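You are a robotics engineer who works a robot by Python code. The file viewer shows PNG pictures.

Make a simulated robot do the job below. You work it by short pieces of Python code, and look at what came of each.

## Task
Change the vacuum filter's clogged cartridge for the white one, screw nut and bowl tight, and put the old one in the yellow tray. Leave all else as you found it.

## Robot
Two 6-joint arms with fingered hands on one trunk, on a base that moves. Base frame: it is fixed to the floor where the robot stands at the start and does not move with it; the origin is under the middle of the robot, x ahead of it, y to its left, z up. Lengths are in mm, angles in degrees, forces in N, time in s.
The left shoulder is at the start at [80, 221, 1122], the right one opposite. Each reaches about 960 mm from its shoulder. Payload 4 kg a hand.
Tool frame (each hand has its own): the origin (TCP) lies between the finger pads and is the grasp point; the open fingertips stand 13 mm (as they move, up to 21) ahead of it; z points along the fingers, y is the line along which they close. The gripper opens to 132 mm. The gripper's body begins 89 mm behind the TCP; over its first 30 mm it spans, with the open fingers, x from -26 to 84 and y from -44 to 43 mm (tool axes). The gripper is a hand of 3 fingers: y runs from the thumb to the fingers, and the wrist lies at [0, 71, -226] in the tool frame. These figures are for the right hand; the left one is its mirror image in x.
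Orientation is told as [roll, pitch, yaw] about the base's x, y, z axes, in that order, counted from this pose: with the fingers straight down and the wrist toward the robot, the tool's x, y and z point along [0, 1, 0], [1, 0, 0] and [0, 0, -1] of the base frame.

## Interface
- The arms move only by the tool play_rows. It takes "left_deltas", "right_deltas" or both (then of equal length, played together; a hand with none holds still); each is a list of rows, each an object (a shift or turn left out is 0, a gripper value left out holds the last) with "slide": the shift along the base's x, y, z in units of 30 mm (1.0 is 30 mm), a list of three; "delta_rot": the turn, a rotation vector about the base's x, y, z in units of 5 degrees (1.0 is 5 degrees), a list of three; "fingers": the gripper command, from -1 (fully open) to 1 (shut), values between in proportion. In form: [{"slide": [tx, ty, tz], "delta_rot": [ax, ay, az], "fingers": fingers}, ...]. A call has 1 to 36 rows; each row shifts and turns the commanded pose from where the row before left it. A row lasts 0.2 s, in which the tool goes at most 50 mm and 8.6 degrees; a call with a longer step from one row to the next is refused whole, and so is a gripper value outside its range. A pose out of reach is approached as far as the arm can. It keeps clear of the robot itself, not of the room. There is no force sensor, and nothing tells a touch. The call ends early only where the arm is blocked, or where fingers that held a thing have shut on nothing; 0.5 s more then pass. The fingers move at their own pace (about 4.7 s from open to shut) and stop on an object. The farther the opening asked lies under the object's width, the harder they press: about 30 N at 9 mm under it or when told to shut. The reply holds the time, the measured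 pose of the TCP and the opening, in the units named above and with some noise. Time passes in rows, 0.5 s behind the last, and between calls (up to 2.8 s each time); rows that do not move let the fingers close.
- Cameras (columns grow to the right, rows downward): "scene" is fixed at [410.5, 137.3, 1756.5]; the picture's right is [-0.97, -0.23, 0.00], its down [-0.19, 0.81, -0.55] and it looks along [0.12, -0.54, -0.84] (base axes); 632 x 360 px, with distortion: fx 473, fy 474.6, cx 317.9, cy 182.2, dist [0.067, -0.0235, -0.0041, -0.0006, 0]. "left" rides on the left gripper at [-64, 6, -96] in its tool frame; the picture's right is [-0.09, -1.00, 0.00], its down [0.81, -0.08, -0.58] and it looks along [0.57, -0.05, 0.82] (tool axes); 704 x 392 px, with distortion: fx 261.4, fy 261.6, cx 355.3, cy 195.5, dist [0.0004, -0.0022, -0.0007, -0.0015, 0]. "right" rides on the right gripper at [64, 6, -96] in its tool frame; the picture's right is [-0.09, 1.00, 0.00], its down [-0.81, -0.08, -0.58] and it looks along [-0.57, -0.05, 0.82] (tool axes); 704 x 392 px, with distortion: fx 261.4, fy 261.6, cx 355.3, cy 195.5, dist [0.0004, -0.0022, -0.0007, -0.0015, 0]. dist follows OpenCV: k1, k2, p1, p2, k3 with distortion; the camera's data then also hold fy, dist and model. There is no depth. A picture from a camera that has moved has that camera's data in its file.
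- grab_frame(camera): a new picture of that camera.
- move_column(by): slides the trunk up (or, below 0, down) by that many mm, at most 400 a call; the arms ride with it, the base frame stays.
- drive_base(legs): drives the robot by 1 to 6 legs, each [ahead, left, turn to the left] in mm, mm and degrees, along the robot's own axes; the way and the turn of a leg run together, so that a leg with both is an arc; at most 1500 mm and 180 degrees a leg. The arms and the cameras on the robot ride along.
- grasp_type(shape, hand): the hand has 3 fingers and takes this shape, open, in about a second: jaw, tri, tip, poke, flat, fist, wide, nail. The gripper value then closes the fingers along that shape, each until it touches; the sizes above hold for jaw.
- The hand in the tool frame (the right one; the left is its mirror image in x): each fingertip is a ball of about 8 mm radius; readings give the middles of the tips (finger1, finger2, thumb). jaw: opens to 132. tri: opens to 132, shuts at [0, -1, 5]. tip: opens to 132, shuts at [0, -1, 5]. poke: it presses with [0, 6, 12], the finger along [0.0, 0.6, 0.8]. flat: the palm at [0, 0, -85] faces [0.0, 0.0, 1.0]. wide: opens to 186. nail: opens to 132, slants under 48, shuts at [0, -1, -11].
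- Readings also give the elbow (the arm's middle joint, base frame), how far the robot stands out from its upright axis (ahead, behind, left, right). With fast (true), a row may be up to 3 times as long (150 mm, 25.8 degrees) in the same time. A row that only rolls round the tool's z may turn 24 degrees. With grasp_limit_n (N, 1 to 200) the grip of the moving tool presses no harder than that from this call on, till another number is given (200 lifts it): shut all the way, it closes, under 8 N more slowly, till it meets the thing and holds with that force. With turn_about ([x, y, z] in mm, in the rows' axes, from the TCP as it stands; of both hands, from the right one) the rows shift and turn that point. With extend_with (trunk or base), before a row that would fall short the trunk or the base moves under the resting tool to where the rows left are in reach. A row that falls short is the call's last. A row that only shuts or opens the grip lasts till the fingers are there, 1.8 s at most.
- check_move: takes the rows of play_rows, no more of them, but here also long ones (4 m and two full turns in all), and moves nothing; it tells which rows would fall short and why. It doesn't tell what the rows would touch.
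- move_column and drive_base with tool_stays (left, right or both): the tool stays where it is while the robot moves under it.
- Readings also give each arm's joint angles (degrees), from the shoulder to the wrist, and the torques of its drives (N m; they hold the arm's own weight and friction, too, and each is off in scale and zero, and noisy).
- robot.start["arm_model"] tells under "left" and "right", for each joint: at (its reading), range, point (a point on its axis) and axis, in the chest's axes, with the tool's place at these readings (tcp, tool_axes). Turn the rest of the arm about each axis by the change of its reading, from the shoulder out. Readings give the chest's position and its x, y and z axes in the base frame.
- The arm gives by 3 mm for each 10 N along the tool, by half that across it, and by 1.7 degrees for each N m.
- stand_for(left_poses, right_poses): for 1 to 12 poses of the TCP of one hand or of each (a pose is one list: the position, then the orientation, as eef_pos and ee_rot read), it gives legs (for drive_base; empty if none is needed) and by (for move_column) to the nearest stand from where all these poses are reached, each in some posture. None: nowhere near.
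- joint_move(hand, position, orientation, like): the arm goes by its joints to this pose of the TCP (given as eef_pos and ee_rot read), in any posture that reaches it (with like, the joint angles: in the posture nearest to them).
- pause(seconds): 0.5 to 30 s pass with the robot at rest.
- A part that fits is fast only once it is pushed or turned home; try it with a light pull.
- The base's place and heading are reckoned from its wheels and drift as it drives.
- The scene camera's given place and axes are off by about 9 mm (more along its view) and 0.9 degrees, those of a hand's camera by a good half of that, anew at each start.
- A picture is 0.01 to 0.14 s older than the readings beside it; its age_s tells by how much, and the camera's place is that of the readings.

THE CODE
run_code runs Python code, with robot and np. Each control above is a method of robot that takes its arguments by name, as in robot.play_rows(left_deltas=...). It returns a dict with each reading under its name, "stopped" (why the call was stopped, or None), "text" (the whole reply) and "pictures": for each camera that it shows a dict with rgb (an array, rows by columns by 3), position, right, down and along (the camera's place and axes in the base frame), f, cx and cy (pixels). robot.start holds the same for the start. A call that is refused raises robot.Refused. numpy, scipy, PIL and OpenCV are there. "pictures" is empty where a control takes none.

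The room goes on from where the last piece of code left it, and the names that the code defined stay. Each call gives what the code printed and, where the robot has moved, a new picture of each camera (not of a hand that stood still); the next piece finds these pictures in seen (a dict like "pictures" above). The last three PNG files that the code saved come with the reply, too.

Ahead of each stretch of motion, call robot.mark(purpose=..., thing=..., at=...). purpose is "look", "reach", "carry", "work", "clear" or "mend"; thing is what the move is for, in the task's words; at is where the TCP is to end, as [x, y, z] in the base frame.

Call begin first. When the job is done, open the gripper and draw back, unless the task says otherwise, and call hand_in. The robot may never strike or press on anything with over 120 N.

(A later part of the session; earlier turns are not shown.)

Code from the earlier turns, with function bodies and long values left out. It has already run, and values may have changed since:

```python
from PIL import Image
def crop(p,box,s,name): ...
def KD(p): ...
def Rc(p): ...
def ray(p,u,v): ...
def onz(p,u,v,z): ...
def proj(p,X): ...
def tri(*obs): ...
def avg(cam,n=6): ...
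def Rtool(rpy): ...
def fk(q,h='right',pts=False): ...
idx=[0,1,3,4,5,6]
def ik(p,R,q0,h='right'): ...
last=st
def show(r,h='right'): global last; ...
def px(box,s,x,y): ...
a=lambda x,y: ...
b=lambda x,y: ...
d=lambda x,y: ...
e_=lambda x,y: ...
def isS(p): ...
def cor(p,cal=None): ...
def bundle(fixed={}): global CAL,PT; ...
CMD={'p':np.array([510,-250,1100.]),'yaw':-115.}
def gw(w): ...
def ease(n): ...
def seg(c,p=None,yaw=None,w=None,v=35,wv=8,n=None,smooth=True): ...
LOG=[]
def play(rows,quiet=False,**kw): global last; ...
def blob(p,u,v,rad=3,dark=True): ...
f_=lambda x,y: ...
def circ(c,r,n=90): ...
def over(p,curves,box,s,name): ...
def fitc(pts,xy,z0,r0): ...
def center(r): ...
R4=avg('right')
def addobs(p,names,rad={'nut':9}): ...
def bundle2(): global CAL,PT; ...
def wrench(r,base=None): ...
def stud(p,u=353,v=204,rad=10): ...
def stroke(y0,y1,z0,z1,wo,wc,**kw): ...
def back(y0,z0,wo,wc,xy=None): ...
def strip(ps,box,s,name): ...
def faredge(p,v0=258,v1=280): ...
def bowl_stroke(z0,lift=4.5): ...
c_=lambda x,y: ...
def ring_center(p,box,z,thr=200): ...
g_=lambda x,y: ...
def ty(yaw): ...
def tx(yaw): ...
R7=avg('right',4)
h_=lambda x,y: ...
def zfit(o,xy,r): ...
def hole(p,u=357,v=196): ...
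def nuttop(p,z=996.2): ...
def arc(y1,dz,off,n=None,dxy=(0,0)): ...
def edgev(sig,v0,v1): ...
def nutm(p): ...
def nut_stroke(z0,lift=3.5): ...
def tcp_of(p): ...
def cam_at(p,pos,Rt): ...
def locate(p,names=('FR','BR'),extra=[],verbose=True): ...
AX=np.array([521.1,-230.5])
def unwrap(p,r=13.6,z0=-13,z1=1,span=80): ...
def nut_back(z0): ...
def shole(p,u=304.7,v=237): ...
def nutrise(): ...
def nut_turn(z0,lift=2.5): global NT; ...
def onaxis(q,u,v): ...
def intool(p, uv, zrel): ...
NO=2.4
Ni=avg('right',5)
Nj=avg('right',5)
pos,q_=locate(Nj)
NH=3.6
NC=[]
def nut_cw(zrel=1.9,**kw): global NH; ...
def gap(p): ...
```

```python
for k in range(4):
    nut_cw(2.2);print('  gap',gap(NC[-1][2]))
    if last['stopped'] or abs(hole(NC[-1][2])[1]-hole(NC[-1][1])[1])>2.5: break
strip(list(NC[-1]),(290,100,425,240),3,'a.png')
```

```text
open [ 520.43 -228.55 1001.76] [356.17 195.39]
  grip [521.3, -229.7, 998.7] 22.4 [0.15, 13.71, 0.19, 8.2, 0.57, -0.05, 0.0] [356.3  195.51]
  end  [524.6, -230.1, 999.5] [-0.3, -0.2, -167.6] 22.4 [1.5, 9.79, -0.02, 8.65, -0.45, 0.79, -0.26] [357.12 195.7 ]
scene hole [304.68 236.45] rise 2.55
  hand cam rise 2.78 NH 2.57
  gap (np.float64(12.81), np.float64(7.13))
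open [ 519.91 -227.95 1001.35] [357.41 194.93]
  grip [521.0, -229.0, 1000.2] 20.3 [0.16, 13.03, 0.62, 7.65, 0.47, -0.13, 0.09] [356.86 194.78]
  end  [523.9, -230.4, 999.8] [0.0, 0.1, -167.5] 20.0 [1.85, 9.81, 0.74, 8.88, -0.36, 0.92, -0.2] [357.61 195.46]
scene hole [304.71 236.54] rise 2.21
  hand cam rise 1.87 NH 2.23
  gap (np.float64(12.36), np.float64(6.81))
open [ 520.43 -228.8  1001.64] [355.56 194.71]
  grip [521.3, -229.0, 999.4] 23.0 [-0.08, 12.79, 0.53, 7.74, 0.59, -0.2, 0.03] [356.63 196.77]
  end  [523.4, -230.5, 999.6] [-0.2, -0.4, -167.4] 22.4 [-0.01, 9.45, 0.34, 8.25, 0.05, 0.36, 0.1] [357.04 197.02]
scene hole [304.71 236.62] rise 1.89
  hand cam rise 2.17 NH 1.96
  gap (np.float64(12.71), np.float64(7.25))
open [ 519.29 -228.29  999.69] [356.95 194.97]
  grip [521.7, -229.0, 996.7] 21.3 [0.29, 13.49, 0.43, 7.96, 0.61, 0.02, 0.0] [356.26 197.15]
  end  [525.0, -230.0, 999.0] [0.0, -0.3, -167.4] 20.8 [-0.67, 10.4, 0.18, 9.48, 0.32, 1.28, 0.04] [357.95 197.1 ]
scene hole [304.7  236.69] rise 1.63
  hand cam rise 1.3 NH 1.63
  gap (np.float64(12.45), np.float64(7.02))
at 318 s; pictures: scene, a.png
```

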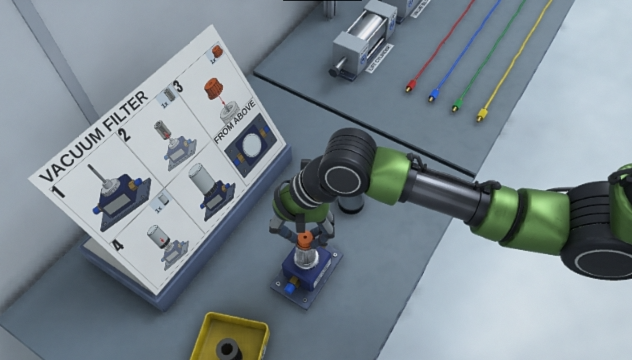

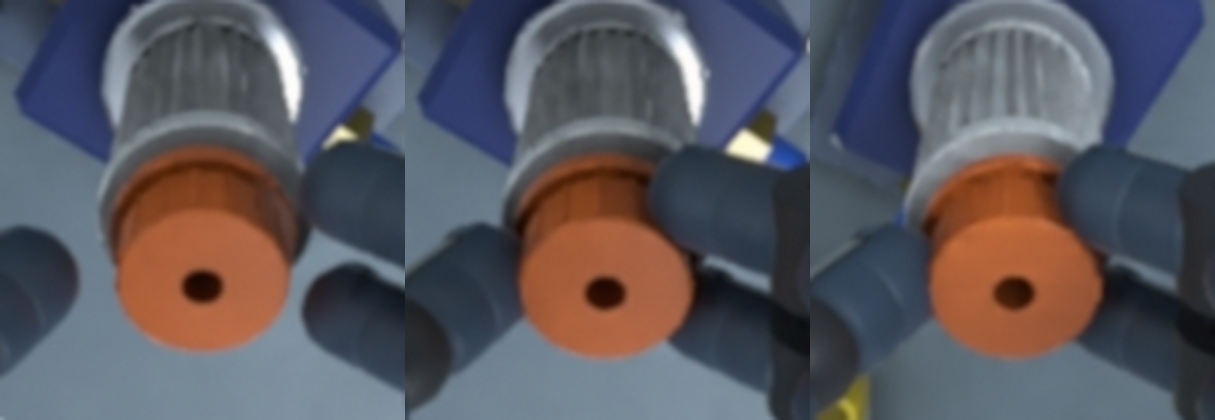

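```python
for k in range(4):
    nut_cw(2.7);print('  gap',gap(NC[-1][2]))
    if last['stopped'] or abs(hole(NC[-1][2])[1]-hole(NC[-1][1])[1])>2.5: break
strip(list(NC[-1]),(290,100,425,240),3,'a.png')
```

```text
open [ 519.81 -228.28 1001.27] [356.72 193.58]
  grip [521.3, -229.1, 998.3] 22.8 [0.25, 14.19, -0.13, 8.16, 0.54, -0.07, 0.0] [356.48 196.91]
  end  [524.6, -230.3, 999.6] [0.1, -0.2, -167.2] 20.7 [-0.94, 10.59, 0.25, 8.42, 0.24, 0.66, 0.06] [357.98 196.45]
scene hole [304.64 236.85] rise 1.01
  hand cam rise 1.13 NH 1.23
  gap (np.float64(12.29), np.float64(6.96))
open [ 520.83 -228.36 1000.25] [356.11 196.11]
  grip [522.2, -228.8, 998.3] 21.7 [0.03, 13.26, 0.18, 8.24, 0.58, -0.08, 0.01] [356.21 196.27]
  end  [523.6, -230.8, 997.9] [-0.1, -0.1, -167.1] 22.3 [0.24, 9.3, 0.5, 8.94, 0.19, 0.69, 0.09] [357.63 196.53]
scene hole [304.7  236.91] rise 0.8
  hand cam rise 1.67 NH 0.99
  gap (np.float64(12.35), np.float64(6.92))
open [ 519.94 -227.86 1000.54] [357.72 194.15]
  grip [522.0, -229.0, 999.2] 22.1 [0.44, 13.54, 0.27, 7.6, 0.45, -0.17, -0.01] [357.18 195.17]
  end  [524.9, -230.5, 999.7] [0.1, 0.0, -167.4] 21.7 [0.01, 10.96, 0.5, 8.54, -0.08, 0.87, -0.07] [357.9  195.36]
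scene hole [304.76 236.97] rise 0.56
  hand cam rise 1.13 NH 0.71
  gap (np.float64(11.24), np.float64(6.02))
open [ 520.42 -228.58  999.71] [355.87 195.3 ]
  grip [521.8, -228.0, 998.4] 22.2 [0.08, 13.5, 0.28, 7.71, 0.69, -0.16, 0.0] [356.92 195.93]
  end  [524.6, -229.1, 998.2] [-0.1, -0.4, -167.2] 20.7 [-0.57, 10.77, 0.48, 8.82, 0.29, 0.74, 0.02] [358.17 195.77]
scene hole [304.75 237.01] rise 0.41
  hand cam rise 1.05 NH 0.49
  gap (np.float64(11.36), np.float64(5.95))
at 348 s; pictures: scene, a.png
```

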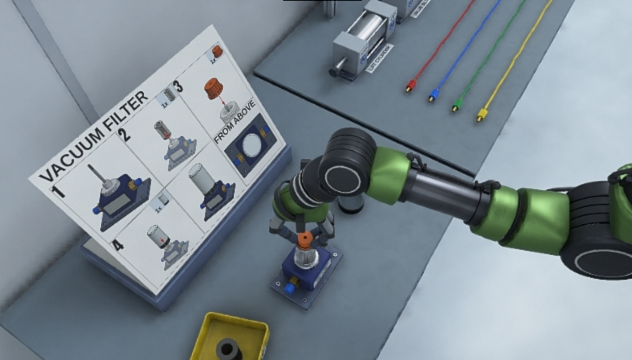

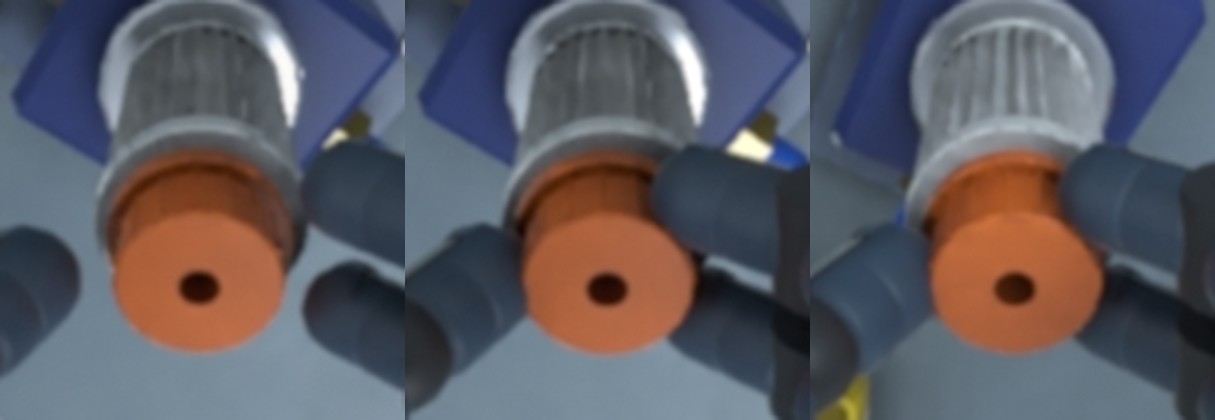

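```python
FREE={}
def mz(r):
    # torque about the vertical from the wrist drives, the side forces solved for too
    y=r['right_ee_rot'][2];base=np.array([np.interp(y,[-167,-140,-115,-70],k) for k in ([0,0,0,0],[8.6,9.4,10.4,12.9],[7.9,7.8,7.5,7.2],[.22,.48,.6,.55],[.47,.33,.11,-.22],[.06,.03,.03,0])])
    J=wrench(r)[:,[0,1,2,5]];t=np.array(r['right_joint torques'])[idx]-base;wt=1/np.array([.6,.7,.5,.1,.1,.05])
    return np.linalg.lstsq(J*wt[:,None],t*wt,rcond=None)[0]
print([mz(r).round(2) for c_c,r in LOG[-12:][2::3]])
def nut_tight(zrel=2.5,steps=(-104,-136,-168),lim=-.25):
    z0=996.4+NH+zrel
    robot.mark(purpose='work',thing='nut',at=[*AX,z0])
    r=play(back(-71,z0,36,12,AX-NO*ty(-71))[:-1],quiet=True);Ro=avg('right',3)
    pos,_=locate(Ro,('BL','FL','BR'),extra=[(PT['nut']+[0,0,NH],hole(Ro),.4)],verbose=False);print('open',pos,hole(Ro));CMD['p']=.7*pos+.3*CMD['p']
    r=play(seg(CMD,[*(AX-NO*ty(-71)),z0],n=1,w=10)+[{'fingers':gw(10)},{},{}],quiet=True,grasp_limit_n=30);ps=[avg('right',4)];print('  grip',r['right_eef_pos'],r['right_gripper_width'],mz(r),hole(ps[0]))
    for y in steps:
        r=play(arc(y,-.1,NO),quiet=True);ps.append(avg('right',4));print('  ',y,r['right_eef_pos'],r['right_ee_rot'],r['right_gripper_width'],mz(r),hole(ps[-1]))
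        if r['stopped'] or mz(r)[3]<lim: break
    nutrise();strip(ps,(300,110,415,235),3,'a.png');return ps
ps1=nut_tight()
```

```text
[array([0.49, 0.14, 1.78, 0.01]), array([ 0.2 , -0.28,  2.09, -0.08]), array([ 1.32, -1.31,  1.58, -0.01]), array([0.63, 0.14, 2.53, 0.06])]
open [ 520.25 -228.26  999.61] [356.74 195.  ]
  grip [521.0, -227.0, 996.9] 20.0 [ 2.59 -0.56  3.4  -0.08] [357.29 196.25]
   -104 [521.5, -227.7, 997.6] [-0.1, -0.4, -103.6] 20.2 [ 2.16 -0.84  4.95  0.03] [357.44 196.22]
   -136 [523.9, -229.7, 998.6] [0.1, -0.1, -135.2] 20.3 [ 3.46 -0.24  4.55 -0.1 ] [357.73 196.24]
   -168 [524.5, -230.1, 997.3] [-0.1, -0.4, -167.3] 20.3 [ 3.77  0.06  4.85 -0.06] [358.3 196.2]
scene hole [304.76 237.06] rise 0.2
at 357 s; pictures: scene, a.png
```

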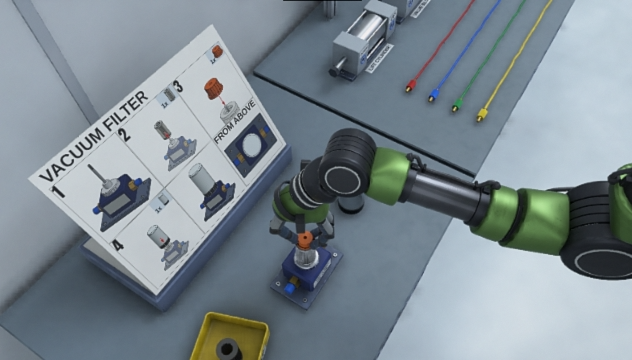

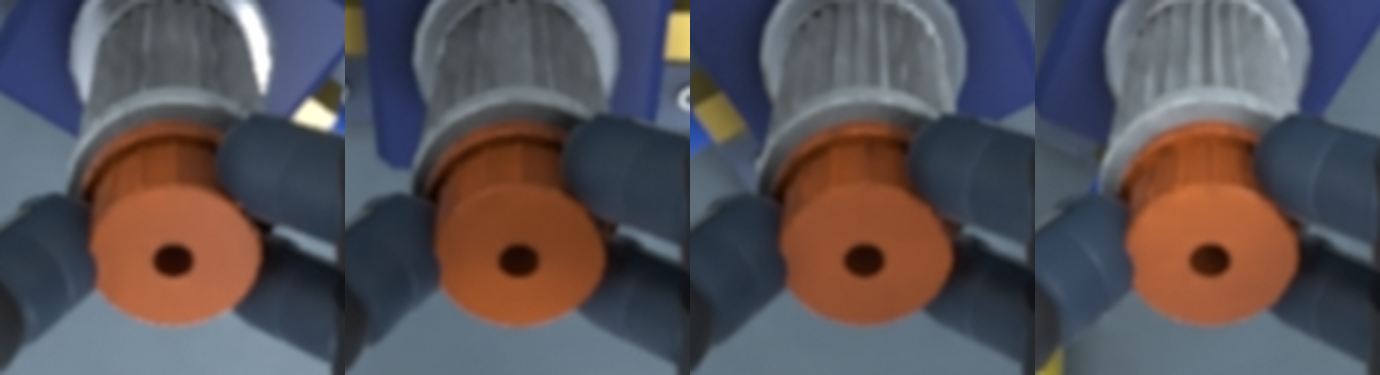

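```python
NH=.2;ps2=nut_tight(2.3)
```

```text
open [ 520.63 -227.73  999.55] [357.41 195.59]
  grip [520.6, -228.6, 996.4] 21.0 [ 0.54 -0.6   2.59 -0.1 ] [357.75 197.49]
   -104 [521.8, -228.4, 997.3] [0.0, -0.3, -103.4] 20.9 [ 0.59 -0.57  4.08 -0.05] [357.78 197.31]
   -136 [524.1, -229.2, 996.5] [-0.1, 0.0, -135.2] 20.6 [ 0.38 -0.12  4.53 -0.06] [357.89 197.42]
   -168 [524.6, -230.3, 997.3] [-0.1, -0.4, -167.1] 20.2 [ 0.05 -0.64  5.83 -0.08] [358.4  197.33]
scene hole [304.75 237.12] rise -0.01
at 366 s; pictures: scene, a.png
```

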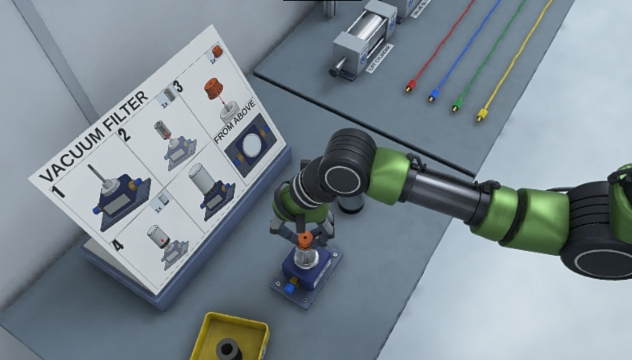

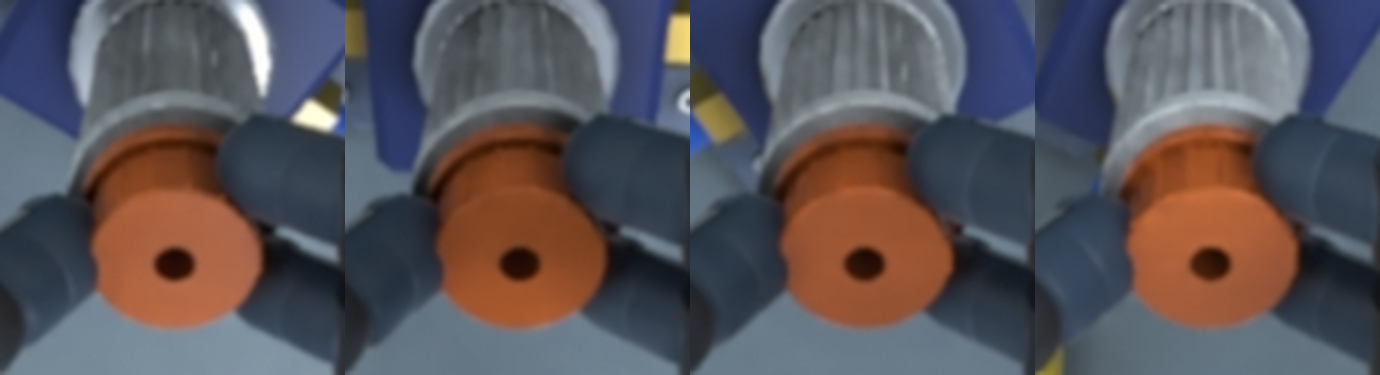

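```python
NH=0;ps3=nut_tight(2.6,steps=(-95,-119,-143,-168),lim=-.22)
Image.fromarray(np.vstack([unwrap(p) for p in [ps1[0],ps1[-1],ps2[0],ps2[-1]]+ps3])).save('b.png')
```

```text
open [ 520.43 -227.89  999.06] [357.27 195.56]
  grip [521.0, -229.1, 998.8] 19.3 [-1.98  0.21  1.35 -0.03] [356.41 195.43]
   -95 [522.2, -228.9, 997.8] [0.0, -0.2, -94.0] 19.3 [-0.44  0.38  1.06 -0.09] [356.46 195.48]
   -119 [523.3, -228.9, 997.6] [0.1, -0.2, -118.1] 19.4 [-0.21 -0.41  2.55 -0.06] [356.39 195.65]
   -143 [524.3, -229.4, 998.2] [0.1, -0.5, -142.2] 19.4 [ 0.89 -0.42  1.67 -0.09] [356.73 195.71]
   -168 [524.7, -230.6, 997.9] [-0.1, -0.6, -167.0] 19.4 [ 1.08 -0.16  1.53 -0.07] [356.85 195.79]
scene hole [304.75 237.15] rise -0.14
[ 521.02 -230.18  997.43] 14.6
[ 520.62 -230.57  998.03] -81.8
[ 521.03 -230.24  996.97] 14.8
[ 520.88 -230.53  997.2 ] -81.5
[ 520.96 -229.97  996.46] 14.8
[ 521.12 -230.4   996.07] -9.1
[ 521.35 -230.12  996.4 ] -33.1
[ 521.36 -230.33  996.02] -56.8
[ 520.85 -230.54  997.09] -81.6
at 376 s; pictures: scene, a.png, b.png
```

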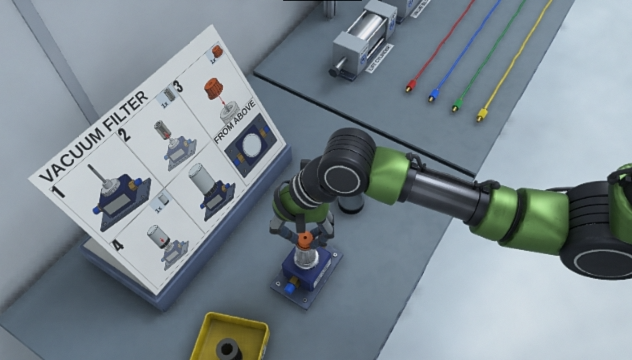

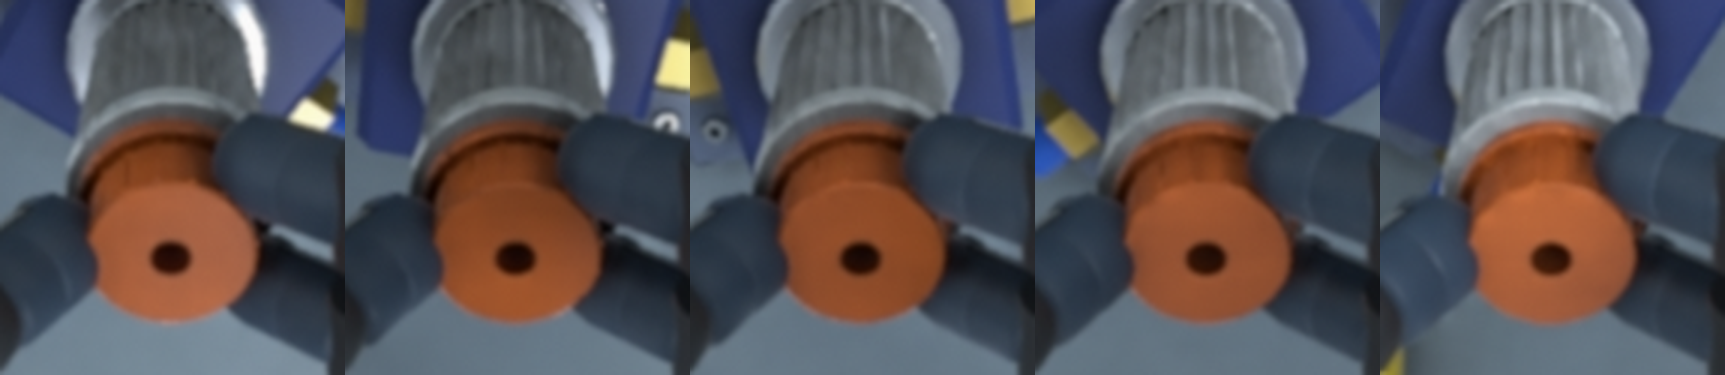

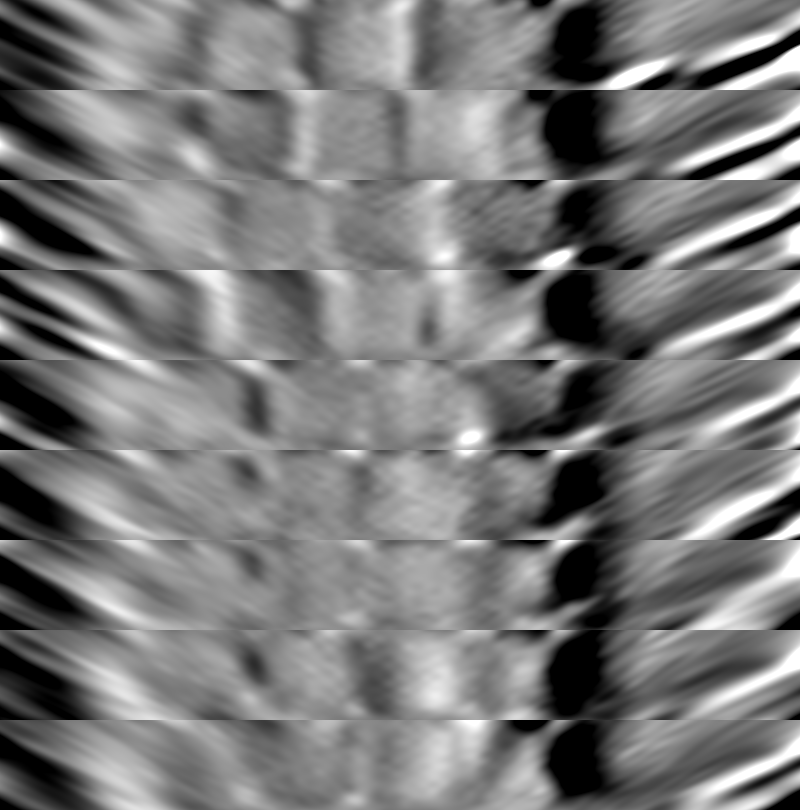

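```python
NH=-.15;ps4=nut_tight(2.3,steps=(-103,-135,-168),lim=-.22)
Image.fromarray(np.vstack([unwrap(p) for p in ps4])).save('b.png')
```

```text
open [ 519.22 -227.87  999.54] [357.93 192.72]
  grip [522.3, -228.4, 997.4] 22.2 [ 0.3  -0.96  2.16 -0.04] [357.23 197.  ]
   -103 [523.6, -229.1, 996.7] [-0.2, -0.3, -102.3] 21.3 [-0.25 -0.75  3.02 -0.18] [357.56 198.02]
   -135 [525.1, -230.3, 996.7] [0.1, -0.3, -134.0] 21.4 [-2.77  3.32  3.72 -0.38] [358.48 200.43]
scene hole [304.79 237.14] rise -0.09
[ 521.06 -230.35  996.64] 14.6
[ 521.01 -230.8   995.97] -17.4
[ 521.74 -229.95  995.32] -49.2
at 383 s; pictures: scene, right, a.png, b.png
```

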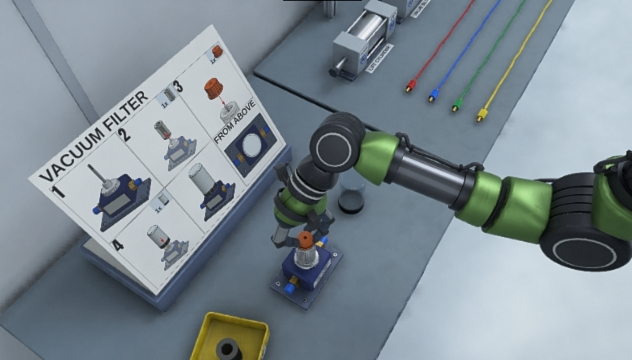

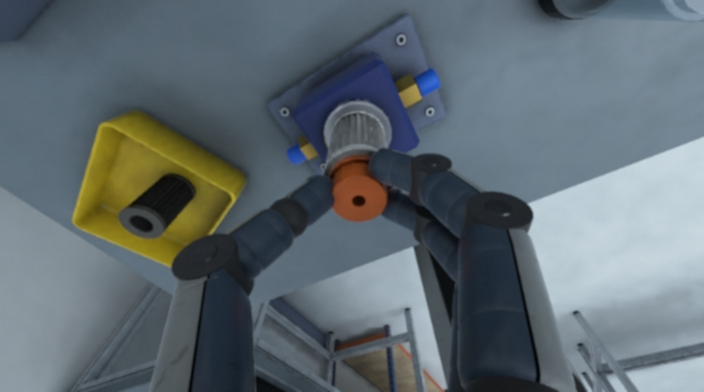

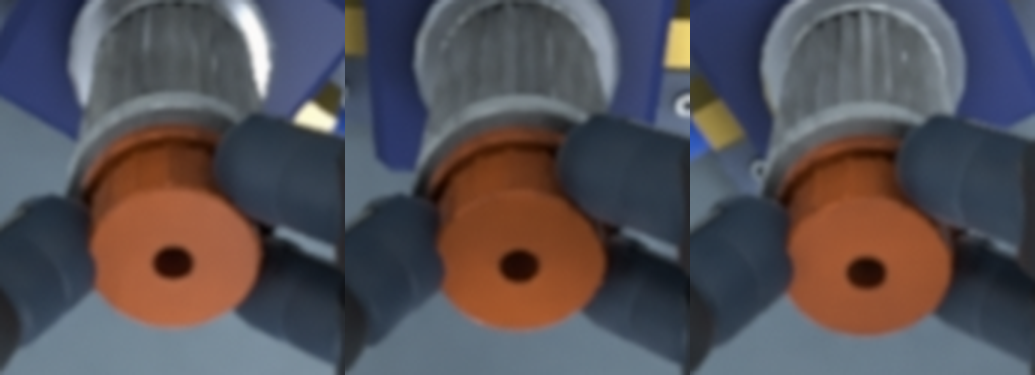

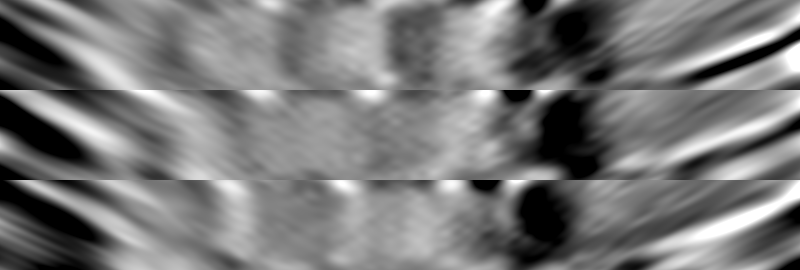

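```python
r=play(arc(-147,0,NO));print(mz(r));p5=avg('right',5);print(hole(p5))
Image.fromarray(np.vstack([unwrap(p) for p in ps4+[p5]])).save('b.png');strip([ps4[-1],p5],(300,110,415,235),5,'a.png')
```

```text
t 384.6 stop None [526.8, -231.4, 996.5] [0.4, -0.2, -145.7] w 21.3
   tips [[11.9, 15.4, 5.0], [-11.9, 19.4, 4.9], [-0.2, -15.8, 2.7]] q [7.1, 1.0, 0.0, 98.8, 26.5, -69.6, 135.9] 
   tq [-1.09, 10.53, 0.2, 8.62, 1.56, 0.03, 0.88] chest [3.3, -1.9, 1578.3]
   cmd {'p': array([ 523.11, -229.19,  998.35]), 'yaw': np.float64(-147.0)}
[-2.8   4.49  5.   -0.48]
[358.65 200.82]
[ 521.06 -230.35  996.64] 14.6
[ 521.01 -230.8   995.97] -17.4
[ 521.74 -229.95  995.32] -49.2
[ 520.99 -230.56  995.9 ] -60.4
at 385 s; pictures: scene, right, b.png, a.png
```

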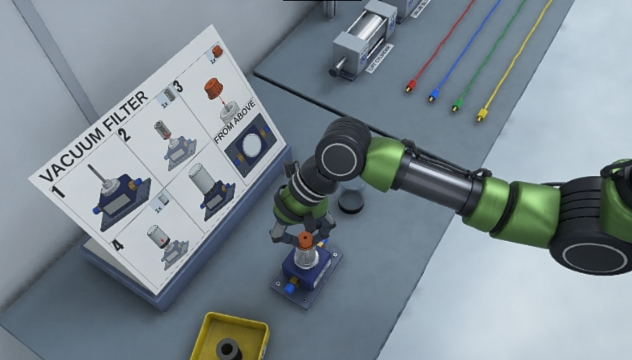

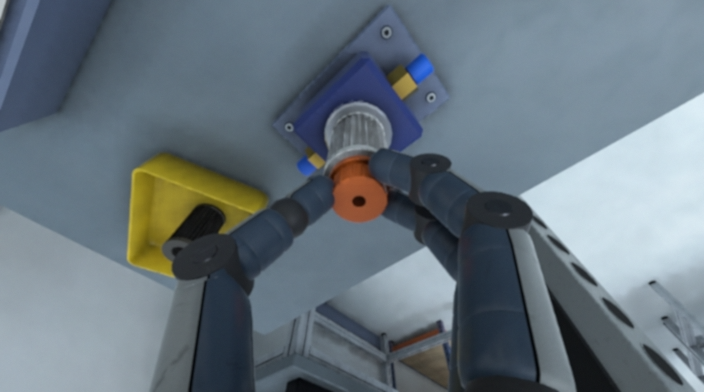

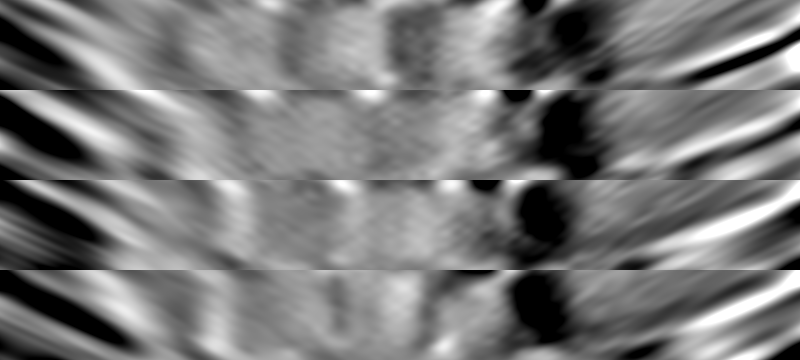

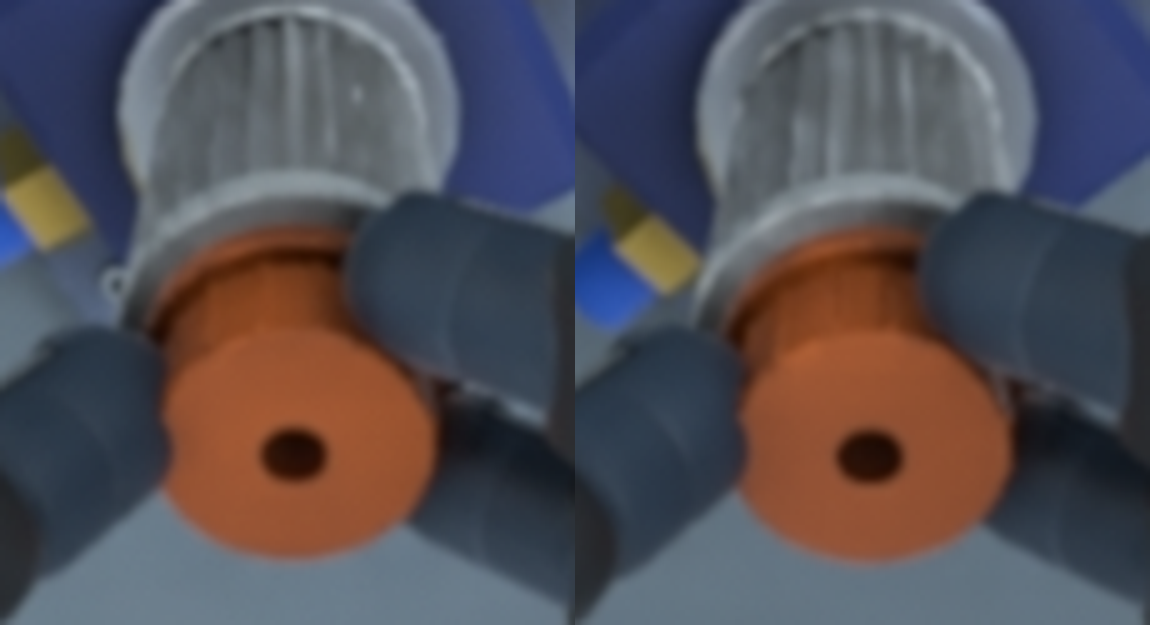

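```python
robot.mark(purpose='clear',thing='nut',at=[*AX,1025])
r=play([{'fingers':gw(44)}]+seg(CMD,[*CMD['p'][:2],1025],n=2,w=74));Nd=avg('right',5);pos,q_=locate(Nd,('FR','BR','BL'));print('nut top',onaxis(q_,*hole(Nd,357,168)))
p7,q7=locate(R7);print('before',onaxis(q7,*hole(R7,355,169)))
over(q_,[circ([*AX,996.4],13.5),circ([*AX,979.2],19),circ([*AX,919],19)],(305,80,410,205),7,'a.png')
CMD['p']=pos.copy();CMD['yaw']=float(r['right_ee_rot'][2])
robot.mark(purpose='reach',thing='bowl',at=[464,-410,930])
r=play(seg(CMD,[470,-390,1015],-141,n=5)+seg(CMD,[464.3,-410.4,975],-140,n=2));Bo=avg('right',5);nutrise()
tp,_=tcp_of(Bo);print(tp);BC=np.array([464.3,-410.4])+.8*ty(-140)
over(Bo,[circ([*BC,948.3],28),circ([*BC,849],29)],(280,70,430,240),6,'b.png')
```

```text
t 386.7 stop None [524.1, -229.7, 1024.3] [-0.1, -0.1, -146.2] w 73.0
   tips [[12.1, 44.4, 4.2], [-12.0, 44.0, 4.6], [-0.5, -46.3, 4.9]] q [7.1, 1.4, 0.0, 102.8, 26.1, -73.6, 138.5] 
   tq [0.34, 9.67, 0.57, 7.97, 0.4, 0.26, 0.11] chest [0.8, -1.0, 1576.6]
   cmd {'p': array([ 523.11, -229.19, 1025.  ]), 'yaw': np.float64(-147.0)}
   located [ 524.32 -228.92 1024.41] corr [-0.22 -0.47 -0.96 -0.14  0.1   0.02] rms 0.62
nut top [ 521.22 -230.43  996.21]
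   located [ 523.04 -230.48 1024.  ] corr [-0.    0.14  0.11  0.02  0.01  0.04] rms 0.15
before [ 521.28 -230.48  996.24]
t 389.2 stop None [465.8, -410.4, 973.4] [-0.1, 0.1, -140.3] w 73.1
   tips [[12.1, 44.4, 4.2], [-12.0, 44.0, 4.6], [-0.5, -46.3, 4.9]] q [35.5, 3.6, 0.0, 91.8, 38.8, -84.7, 104.8] 
   tq [-0.22, 10.4, 0.31, 7.1, 0.58, 0.13, -0.02] chest [2.7, -0.6, 1578.0]
   cmd {'p': array([ 464.3, -410.4,  975. ]), 'yaw': -140}
scene hole [304.74 237.12] rise -0.02
[ 464.42 -409.03  975.62]
at 389 s; pictures: scene, right, a.png, b.png
```

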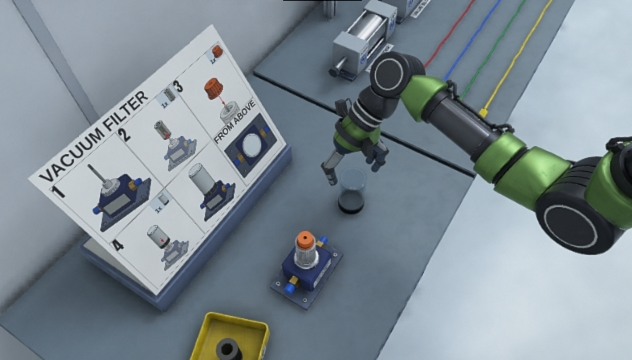

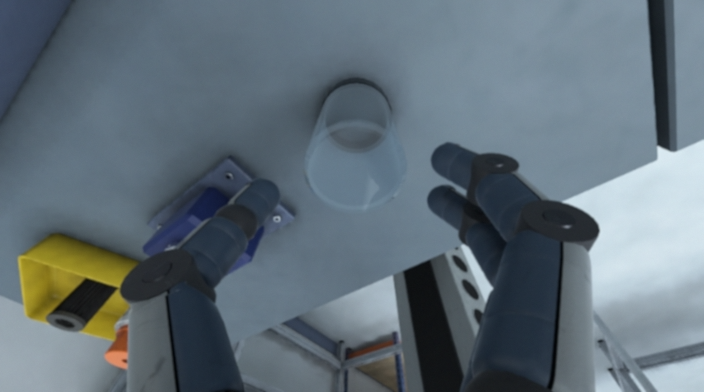

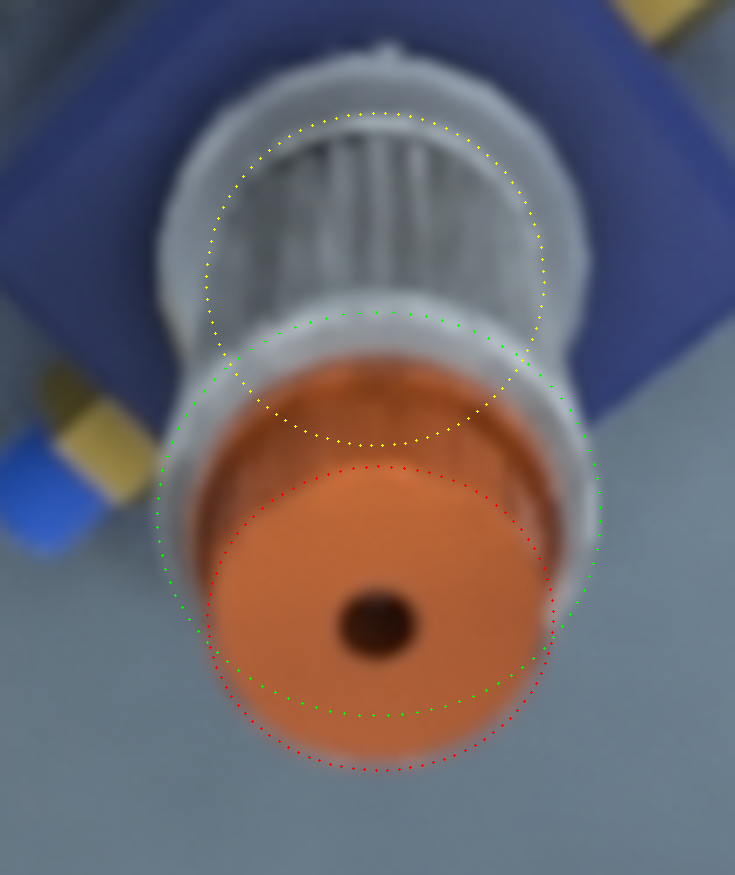

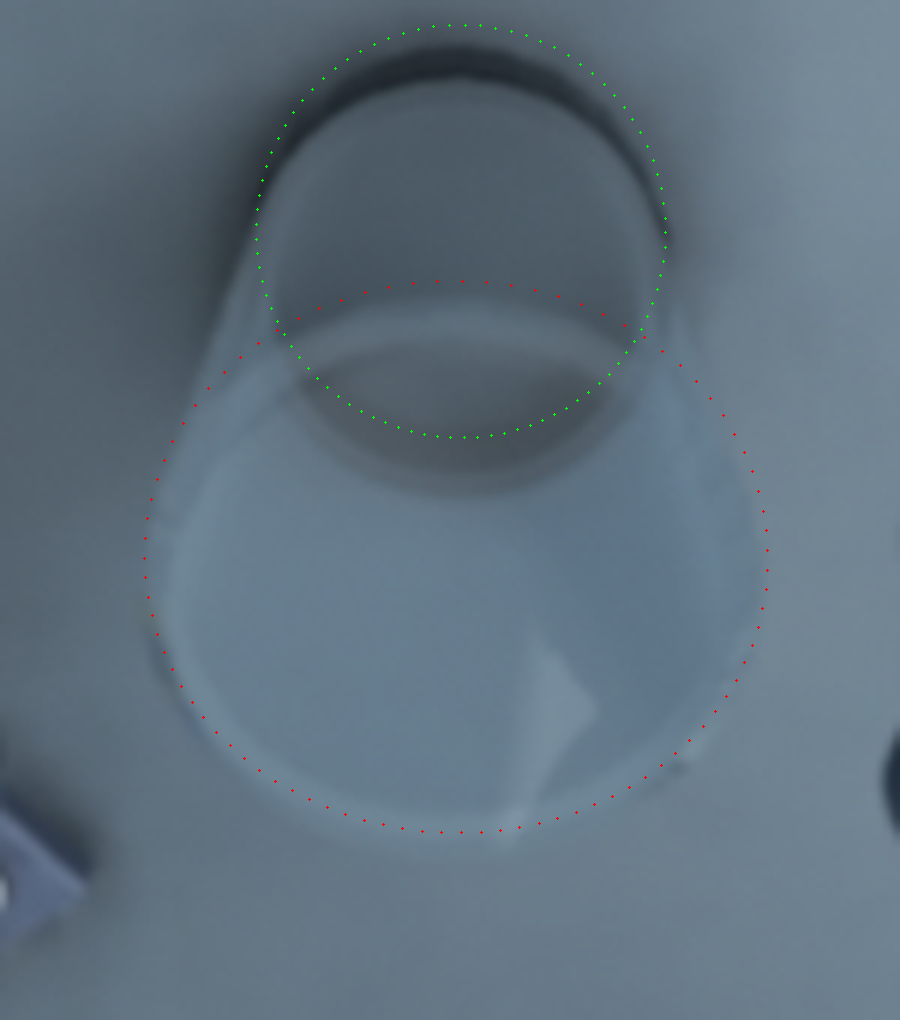

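```python
CMD['p'][2]=974.6
r=play(seg(CMD,[*(CMD['p'][:2]-.6*tx(-140)+.9*ty(-140)),930],n=4,w=66)+[{'fingers':gw(42)},{},{}],grasp_limit_n=15);center(r);Bg=avg('right',5)
strip([R4,Bg],(270,70,440,280),4,'a.png')
```

```text
t 391.6 stop None [462.9, -411.0, 927.5] [-0.1, 0.1, -140.3] w 50.4
   tips [[12.2, 32.8, 4.4], [-12.2, 34.3, 4.2], [-0.1, -33.4, 2.8]] q [35.6, 4.0, 0.0, 83.8, 39.5, -78.9, 99.9] 
   tq [-0.06, 10.76, 0.42, 7.72, 0.63, 0.08, 0.02] chest [2.8, -0.6, 1578.0]
   cmd {'p': array([ 463.22, -410.52,  930.  ]), 'yaw': -140}
   centre tool [-1.99  1.19] R 26.6 world [ 460.71 -410.22  922.5 ]
at 392 s; pictures: scene, right, a.png
```

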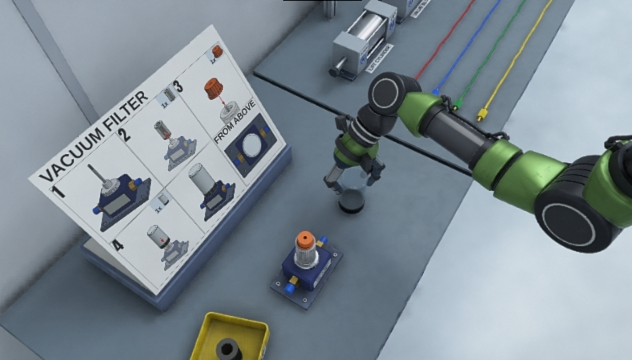

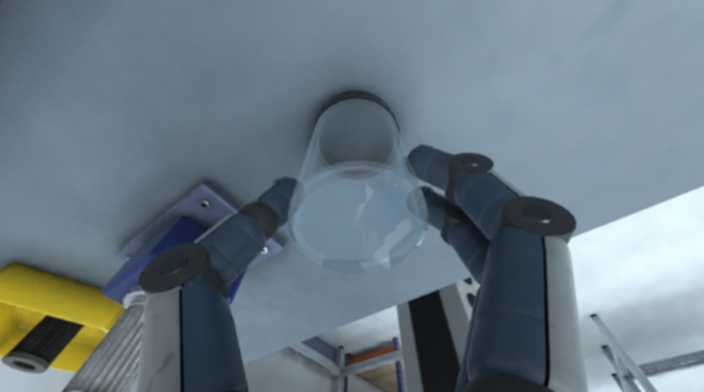

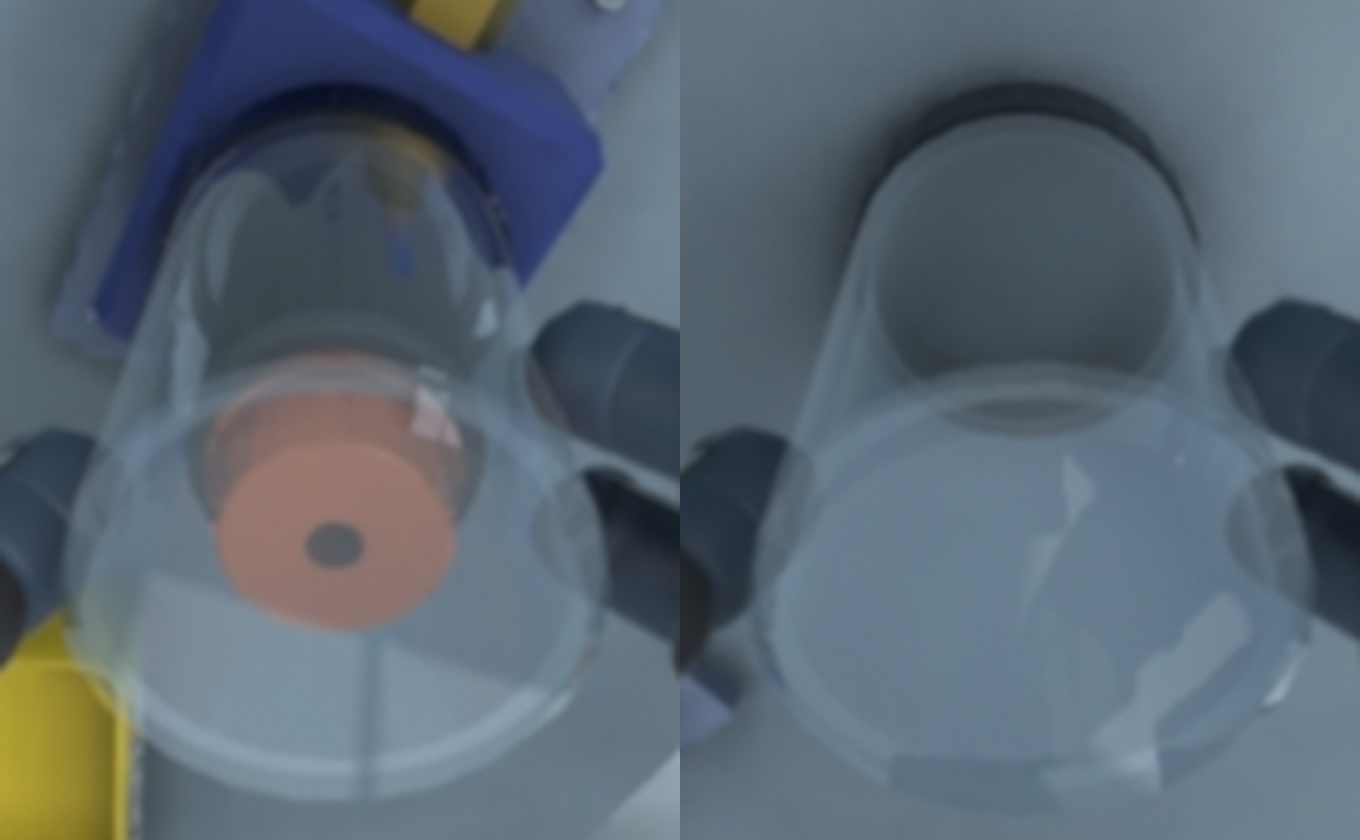

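```python
robot.mark(purpose='carry',thing='bowl',at=[*AX,994])
BO=1.7;CMD['p']=np.array([463.1,-410.7,929.])
rows=seg(CMD,[463.1,-410.7,945],n=1)+seg(CMD,[468,-395,1050],-136,n=3,smooth=False)+seg(CMD,[486,-340,1096],-130,n=2)+seg(CMD,[516,-247,1096],-119,n=3,smooth=False)+seg(CMD,[*(AX-BO*ty(-115)),1090],-115,n=2)
r=play(rows);Bh=avg('right',5);pos,q_=locate(Bh,('BL','FR','BR'))
over(q_,[circ([*AX,pos[2]+19.3],28),circ([*AX,pos[2]-80],29)],(270,50,440,280),5,'a.png')
```

```text
t 394.6 stop None [522.6, -229.4, 1090.2] [0.1, -0.1, -115.1] w 50.0
   tips [[12.2, 32.8, 4.4], [-12.2, 34.3, 4.2], [-0.1, -33.4, 2.8]] q [9.9, 8.0, 0.0, 106.2, 38.9, -99.1, 116.7] 
   tq [-0.19, 11.3, 0.32, 7.71, 0.63, 0.29, 0.08] chest [1.4, -0.6, 1577.2]
   cmd {'p': array([ 521.82, -228.96, 1090.  ]), 'yaw': -115}
   located [ 522.49 -228.03 1091.41] corr [-0.22 -0.26 -0.71 -0.08  0.07 -0.01] rms 0.48
at 395 s; pictures: scene, right, a.png
```

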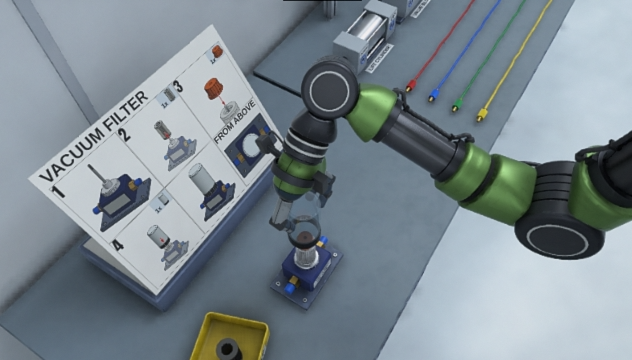

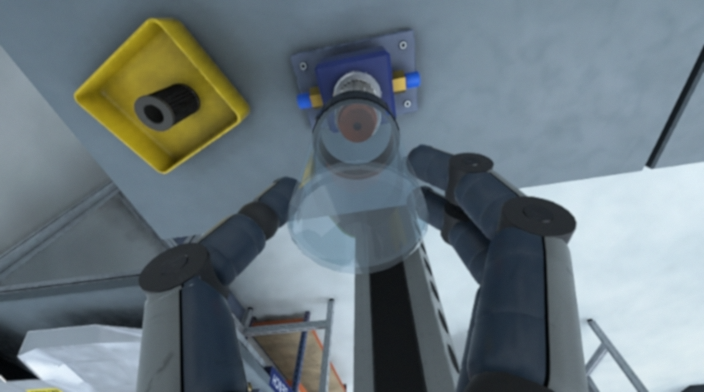

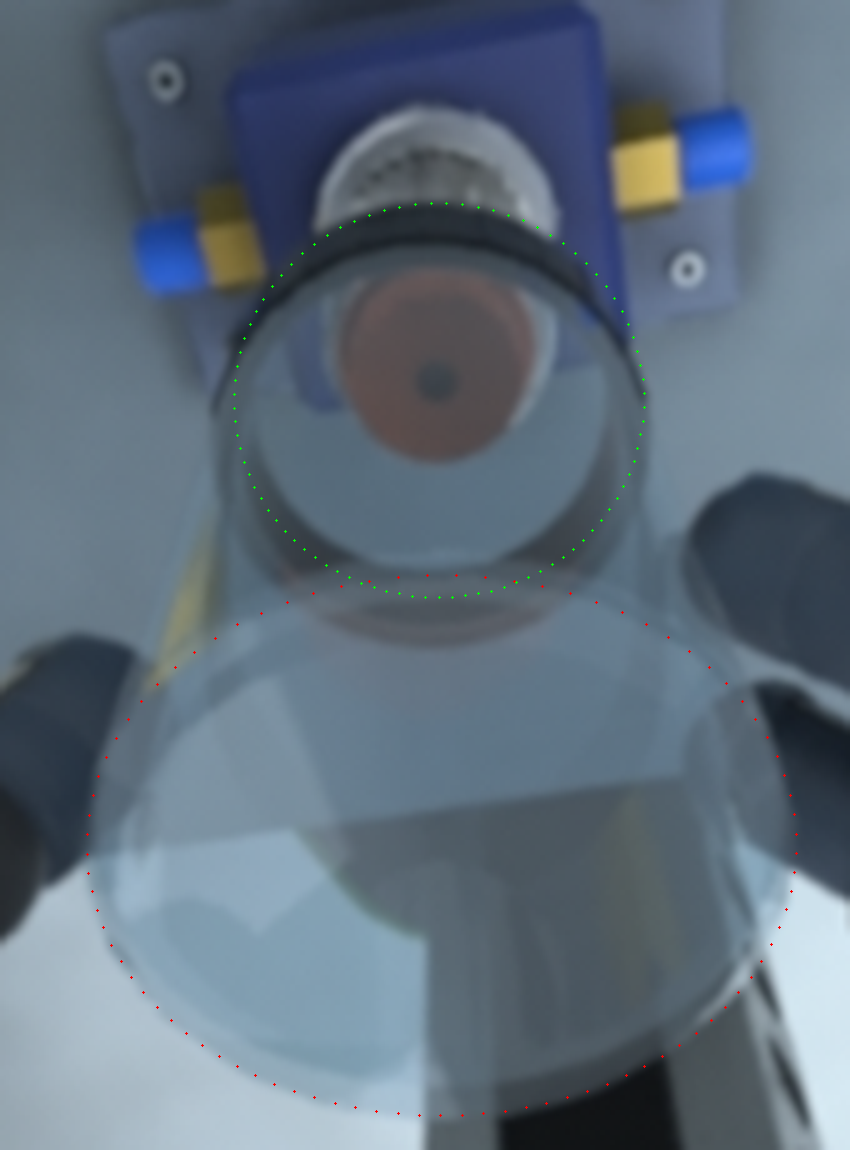

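```python
CMD['p']=.6*pos+.4*CMD['p']
r=play(seg(CMD,[*(AX-BO*ty(-77)),1003],-77,n=7));Bi=avg('right',5);pos,q_=locate(Bi,('BL','FL','BR'),extra=[(PT['nut'],stud(Bi,356,190),.3)])
over(q_,[circ([*AX,pos[2]+19.3],28),circ([*AX,pos[2]-80],29),circ([*AX,pos[2]-67],29)],(270,50,440,280),5,'a.png')
```

```text
t 396.5 stop None [521.2, -229.5, 1003.6] [0.1, 0.0, -77.0] w 50.0
   tips [[12.2, 32.8, 4.4], [-12.2, 34.3, 4.2], [-0.1, -33.4, 2.8]] q [9.7, 12.5, 0.0, 85.5, 39.3, -110.5, 77.5] 
   tq [-0.16, 12.5, 0.16, 7.77, 0.59, -0.16, 0.04] chest [1.5, -0.6, 1577.2]
   cmd {'p': array([ 520.72, -228.84, 1003.  ]), 'yaw': -77}
   located [ 519.77 -229.53 1003.87] corr [ 0.81  0.51  0.4   0.13 -0.19 -0.02] rms 0.52
at 397 s; pictures: scene, right, a.png
```

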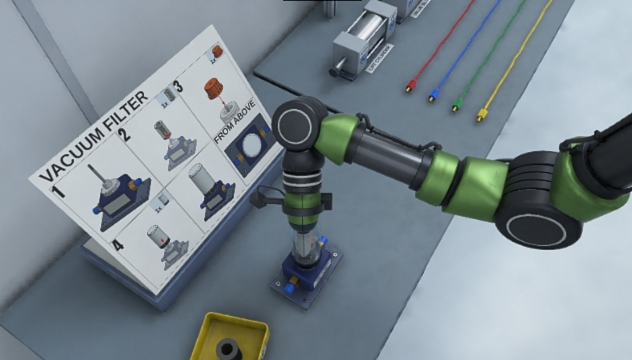

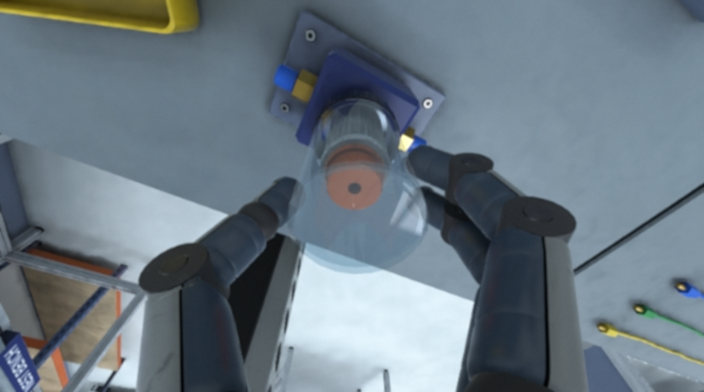

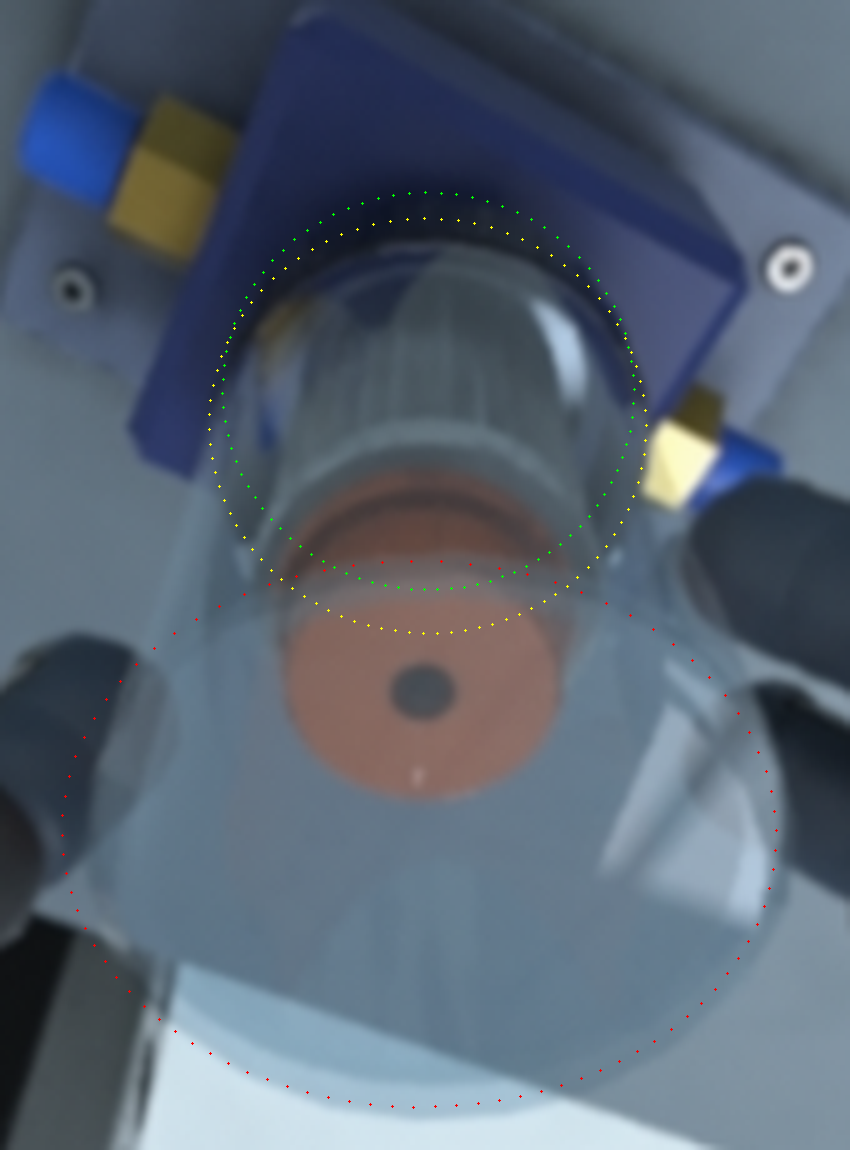

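```python
CMD['p']=pos.copy();xy=pos[:2]+1.1*tx(-77)-.6*ty(-77)
r=play(seg(CMD,[*xy,1001],-76,n=1)+seg(CMD,[*xy,991.5],-71,n=3));Bj=avg('right',5);pos,q_=locate(Bj,('BL','FL','BR'),extra=[(PT['nut'],stud(Bj,356,201),.3)]);print(stud(Bj,356,201),mz(r))
over(q_,[circ([*AX,1013.5],28),circ([*AX,914.2],29),circ([*AX,927],29)],(270,50,440,280),5,'a.png')
```

```text
t 397.9 stop None [522.5, -230.2, 992.9] [-0.2, -0.1, -71.0] w 50.4
   tips [[12.2, 32.8, 4.4], [-12.3, 33.4, 5.0], [-0.1, -33.4, 2.8]] q [9.1, 13.8, 0.0, 81.9, 37.6, -112.3, 71.5] 
   tq [0.47, 11.61, -0.39, 5.06, 0.21, 0.04, -0.1] chest [1.7, -0.9, 1576.1]
   cmd {'p': array([ 520.7, -228.7,  991.5]), 'yaw': -71}
   located [ 520.75 -228.59  993.97] corr [ 0.28 -1.16  1.08  0.09 -0.17  0.03] rms 0.71
[355.58 202.12] [ 0.79 -0.26 -5.47  0.05]
at 398 s; pictures: scene, right, a.png
```

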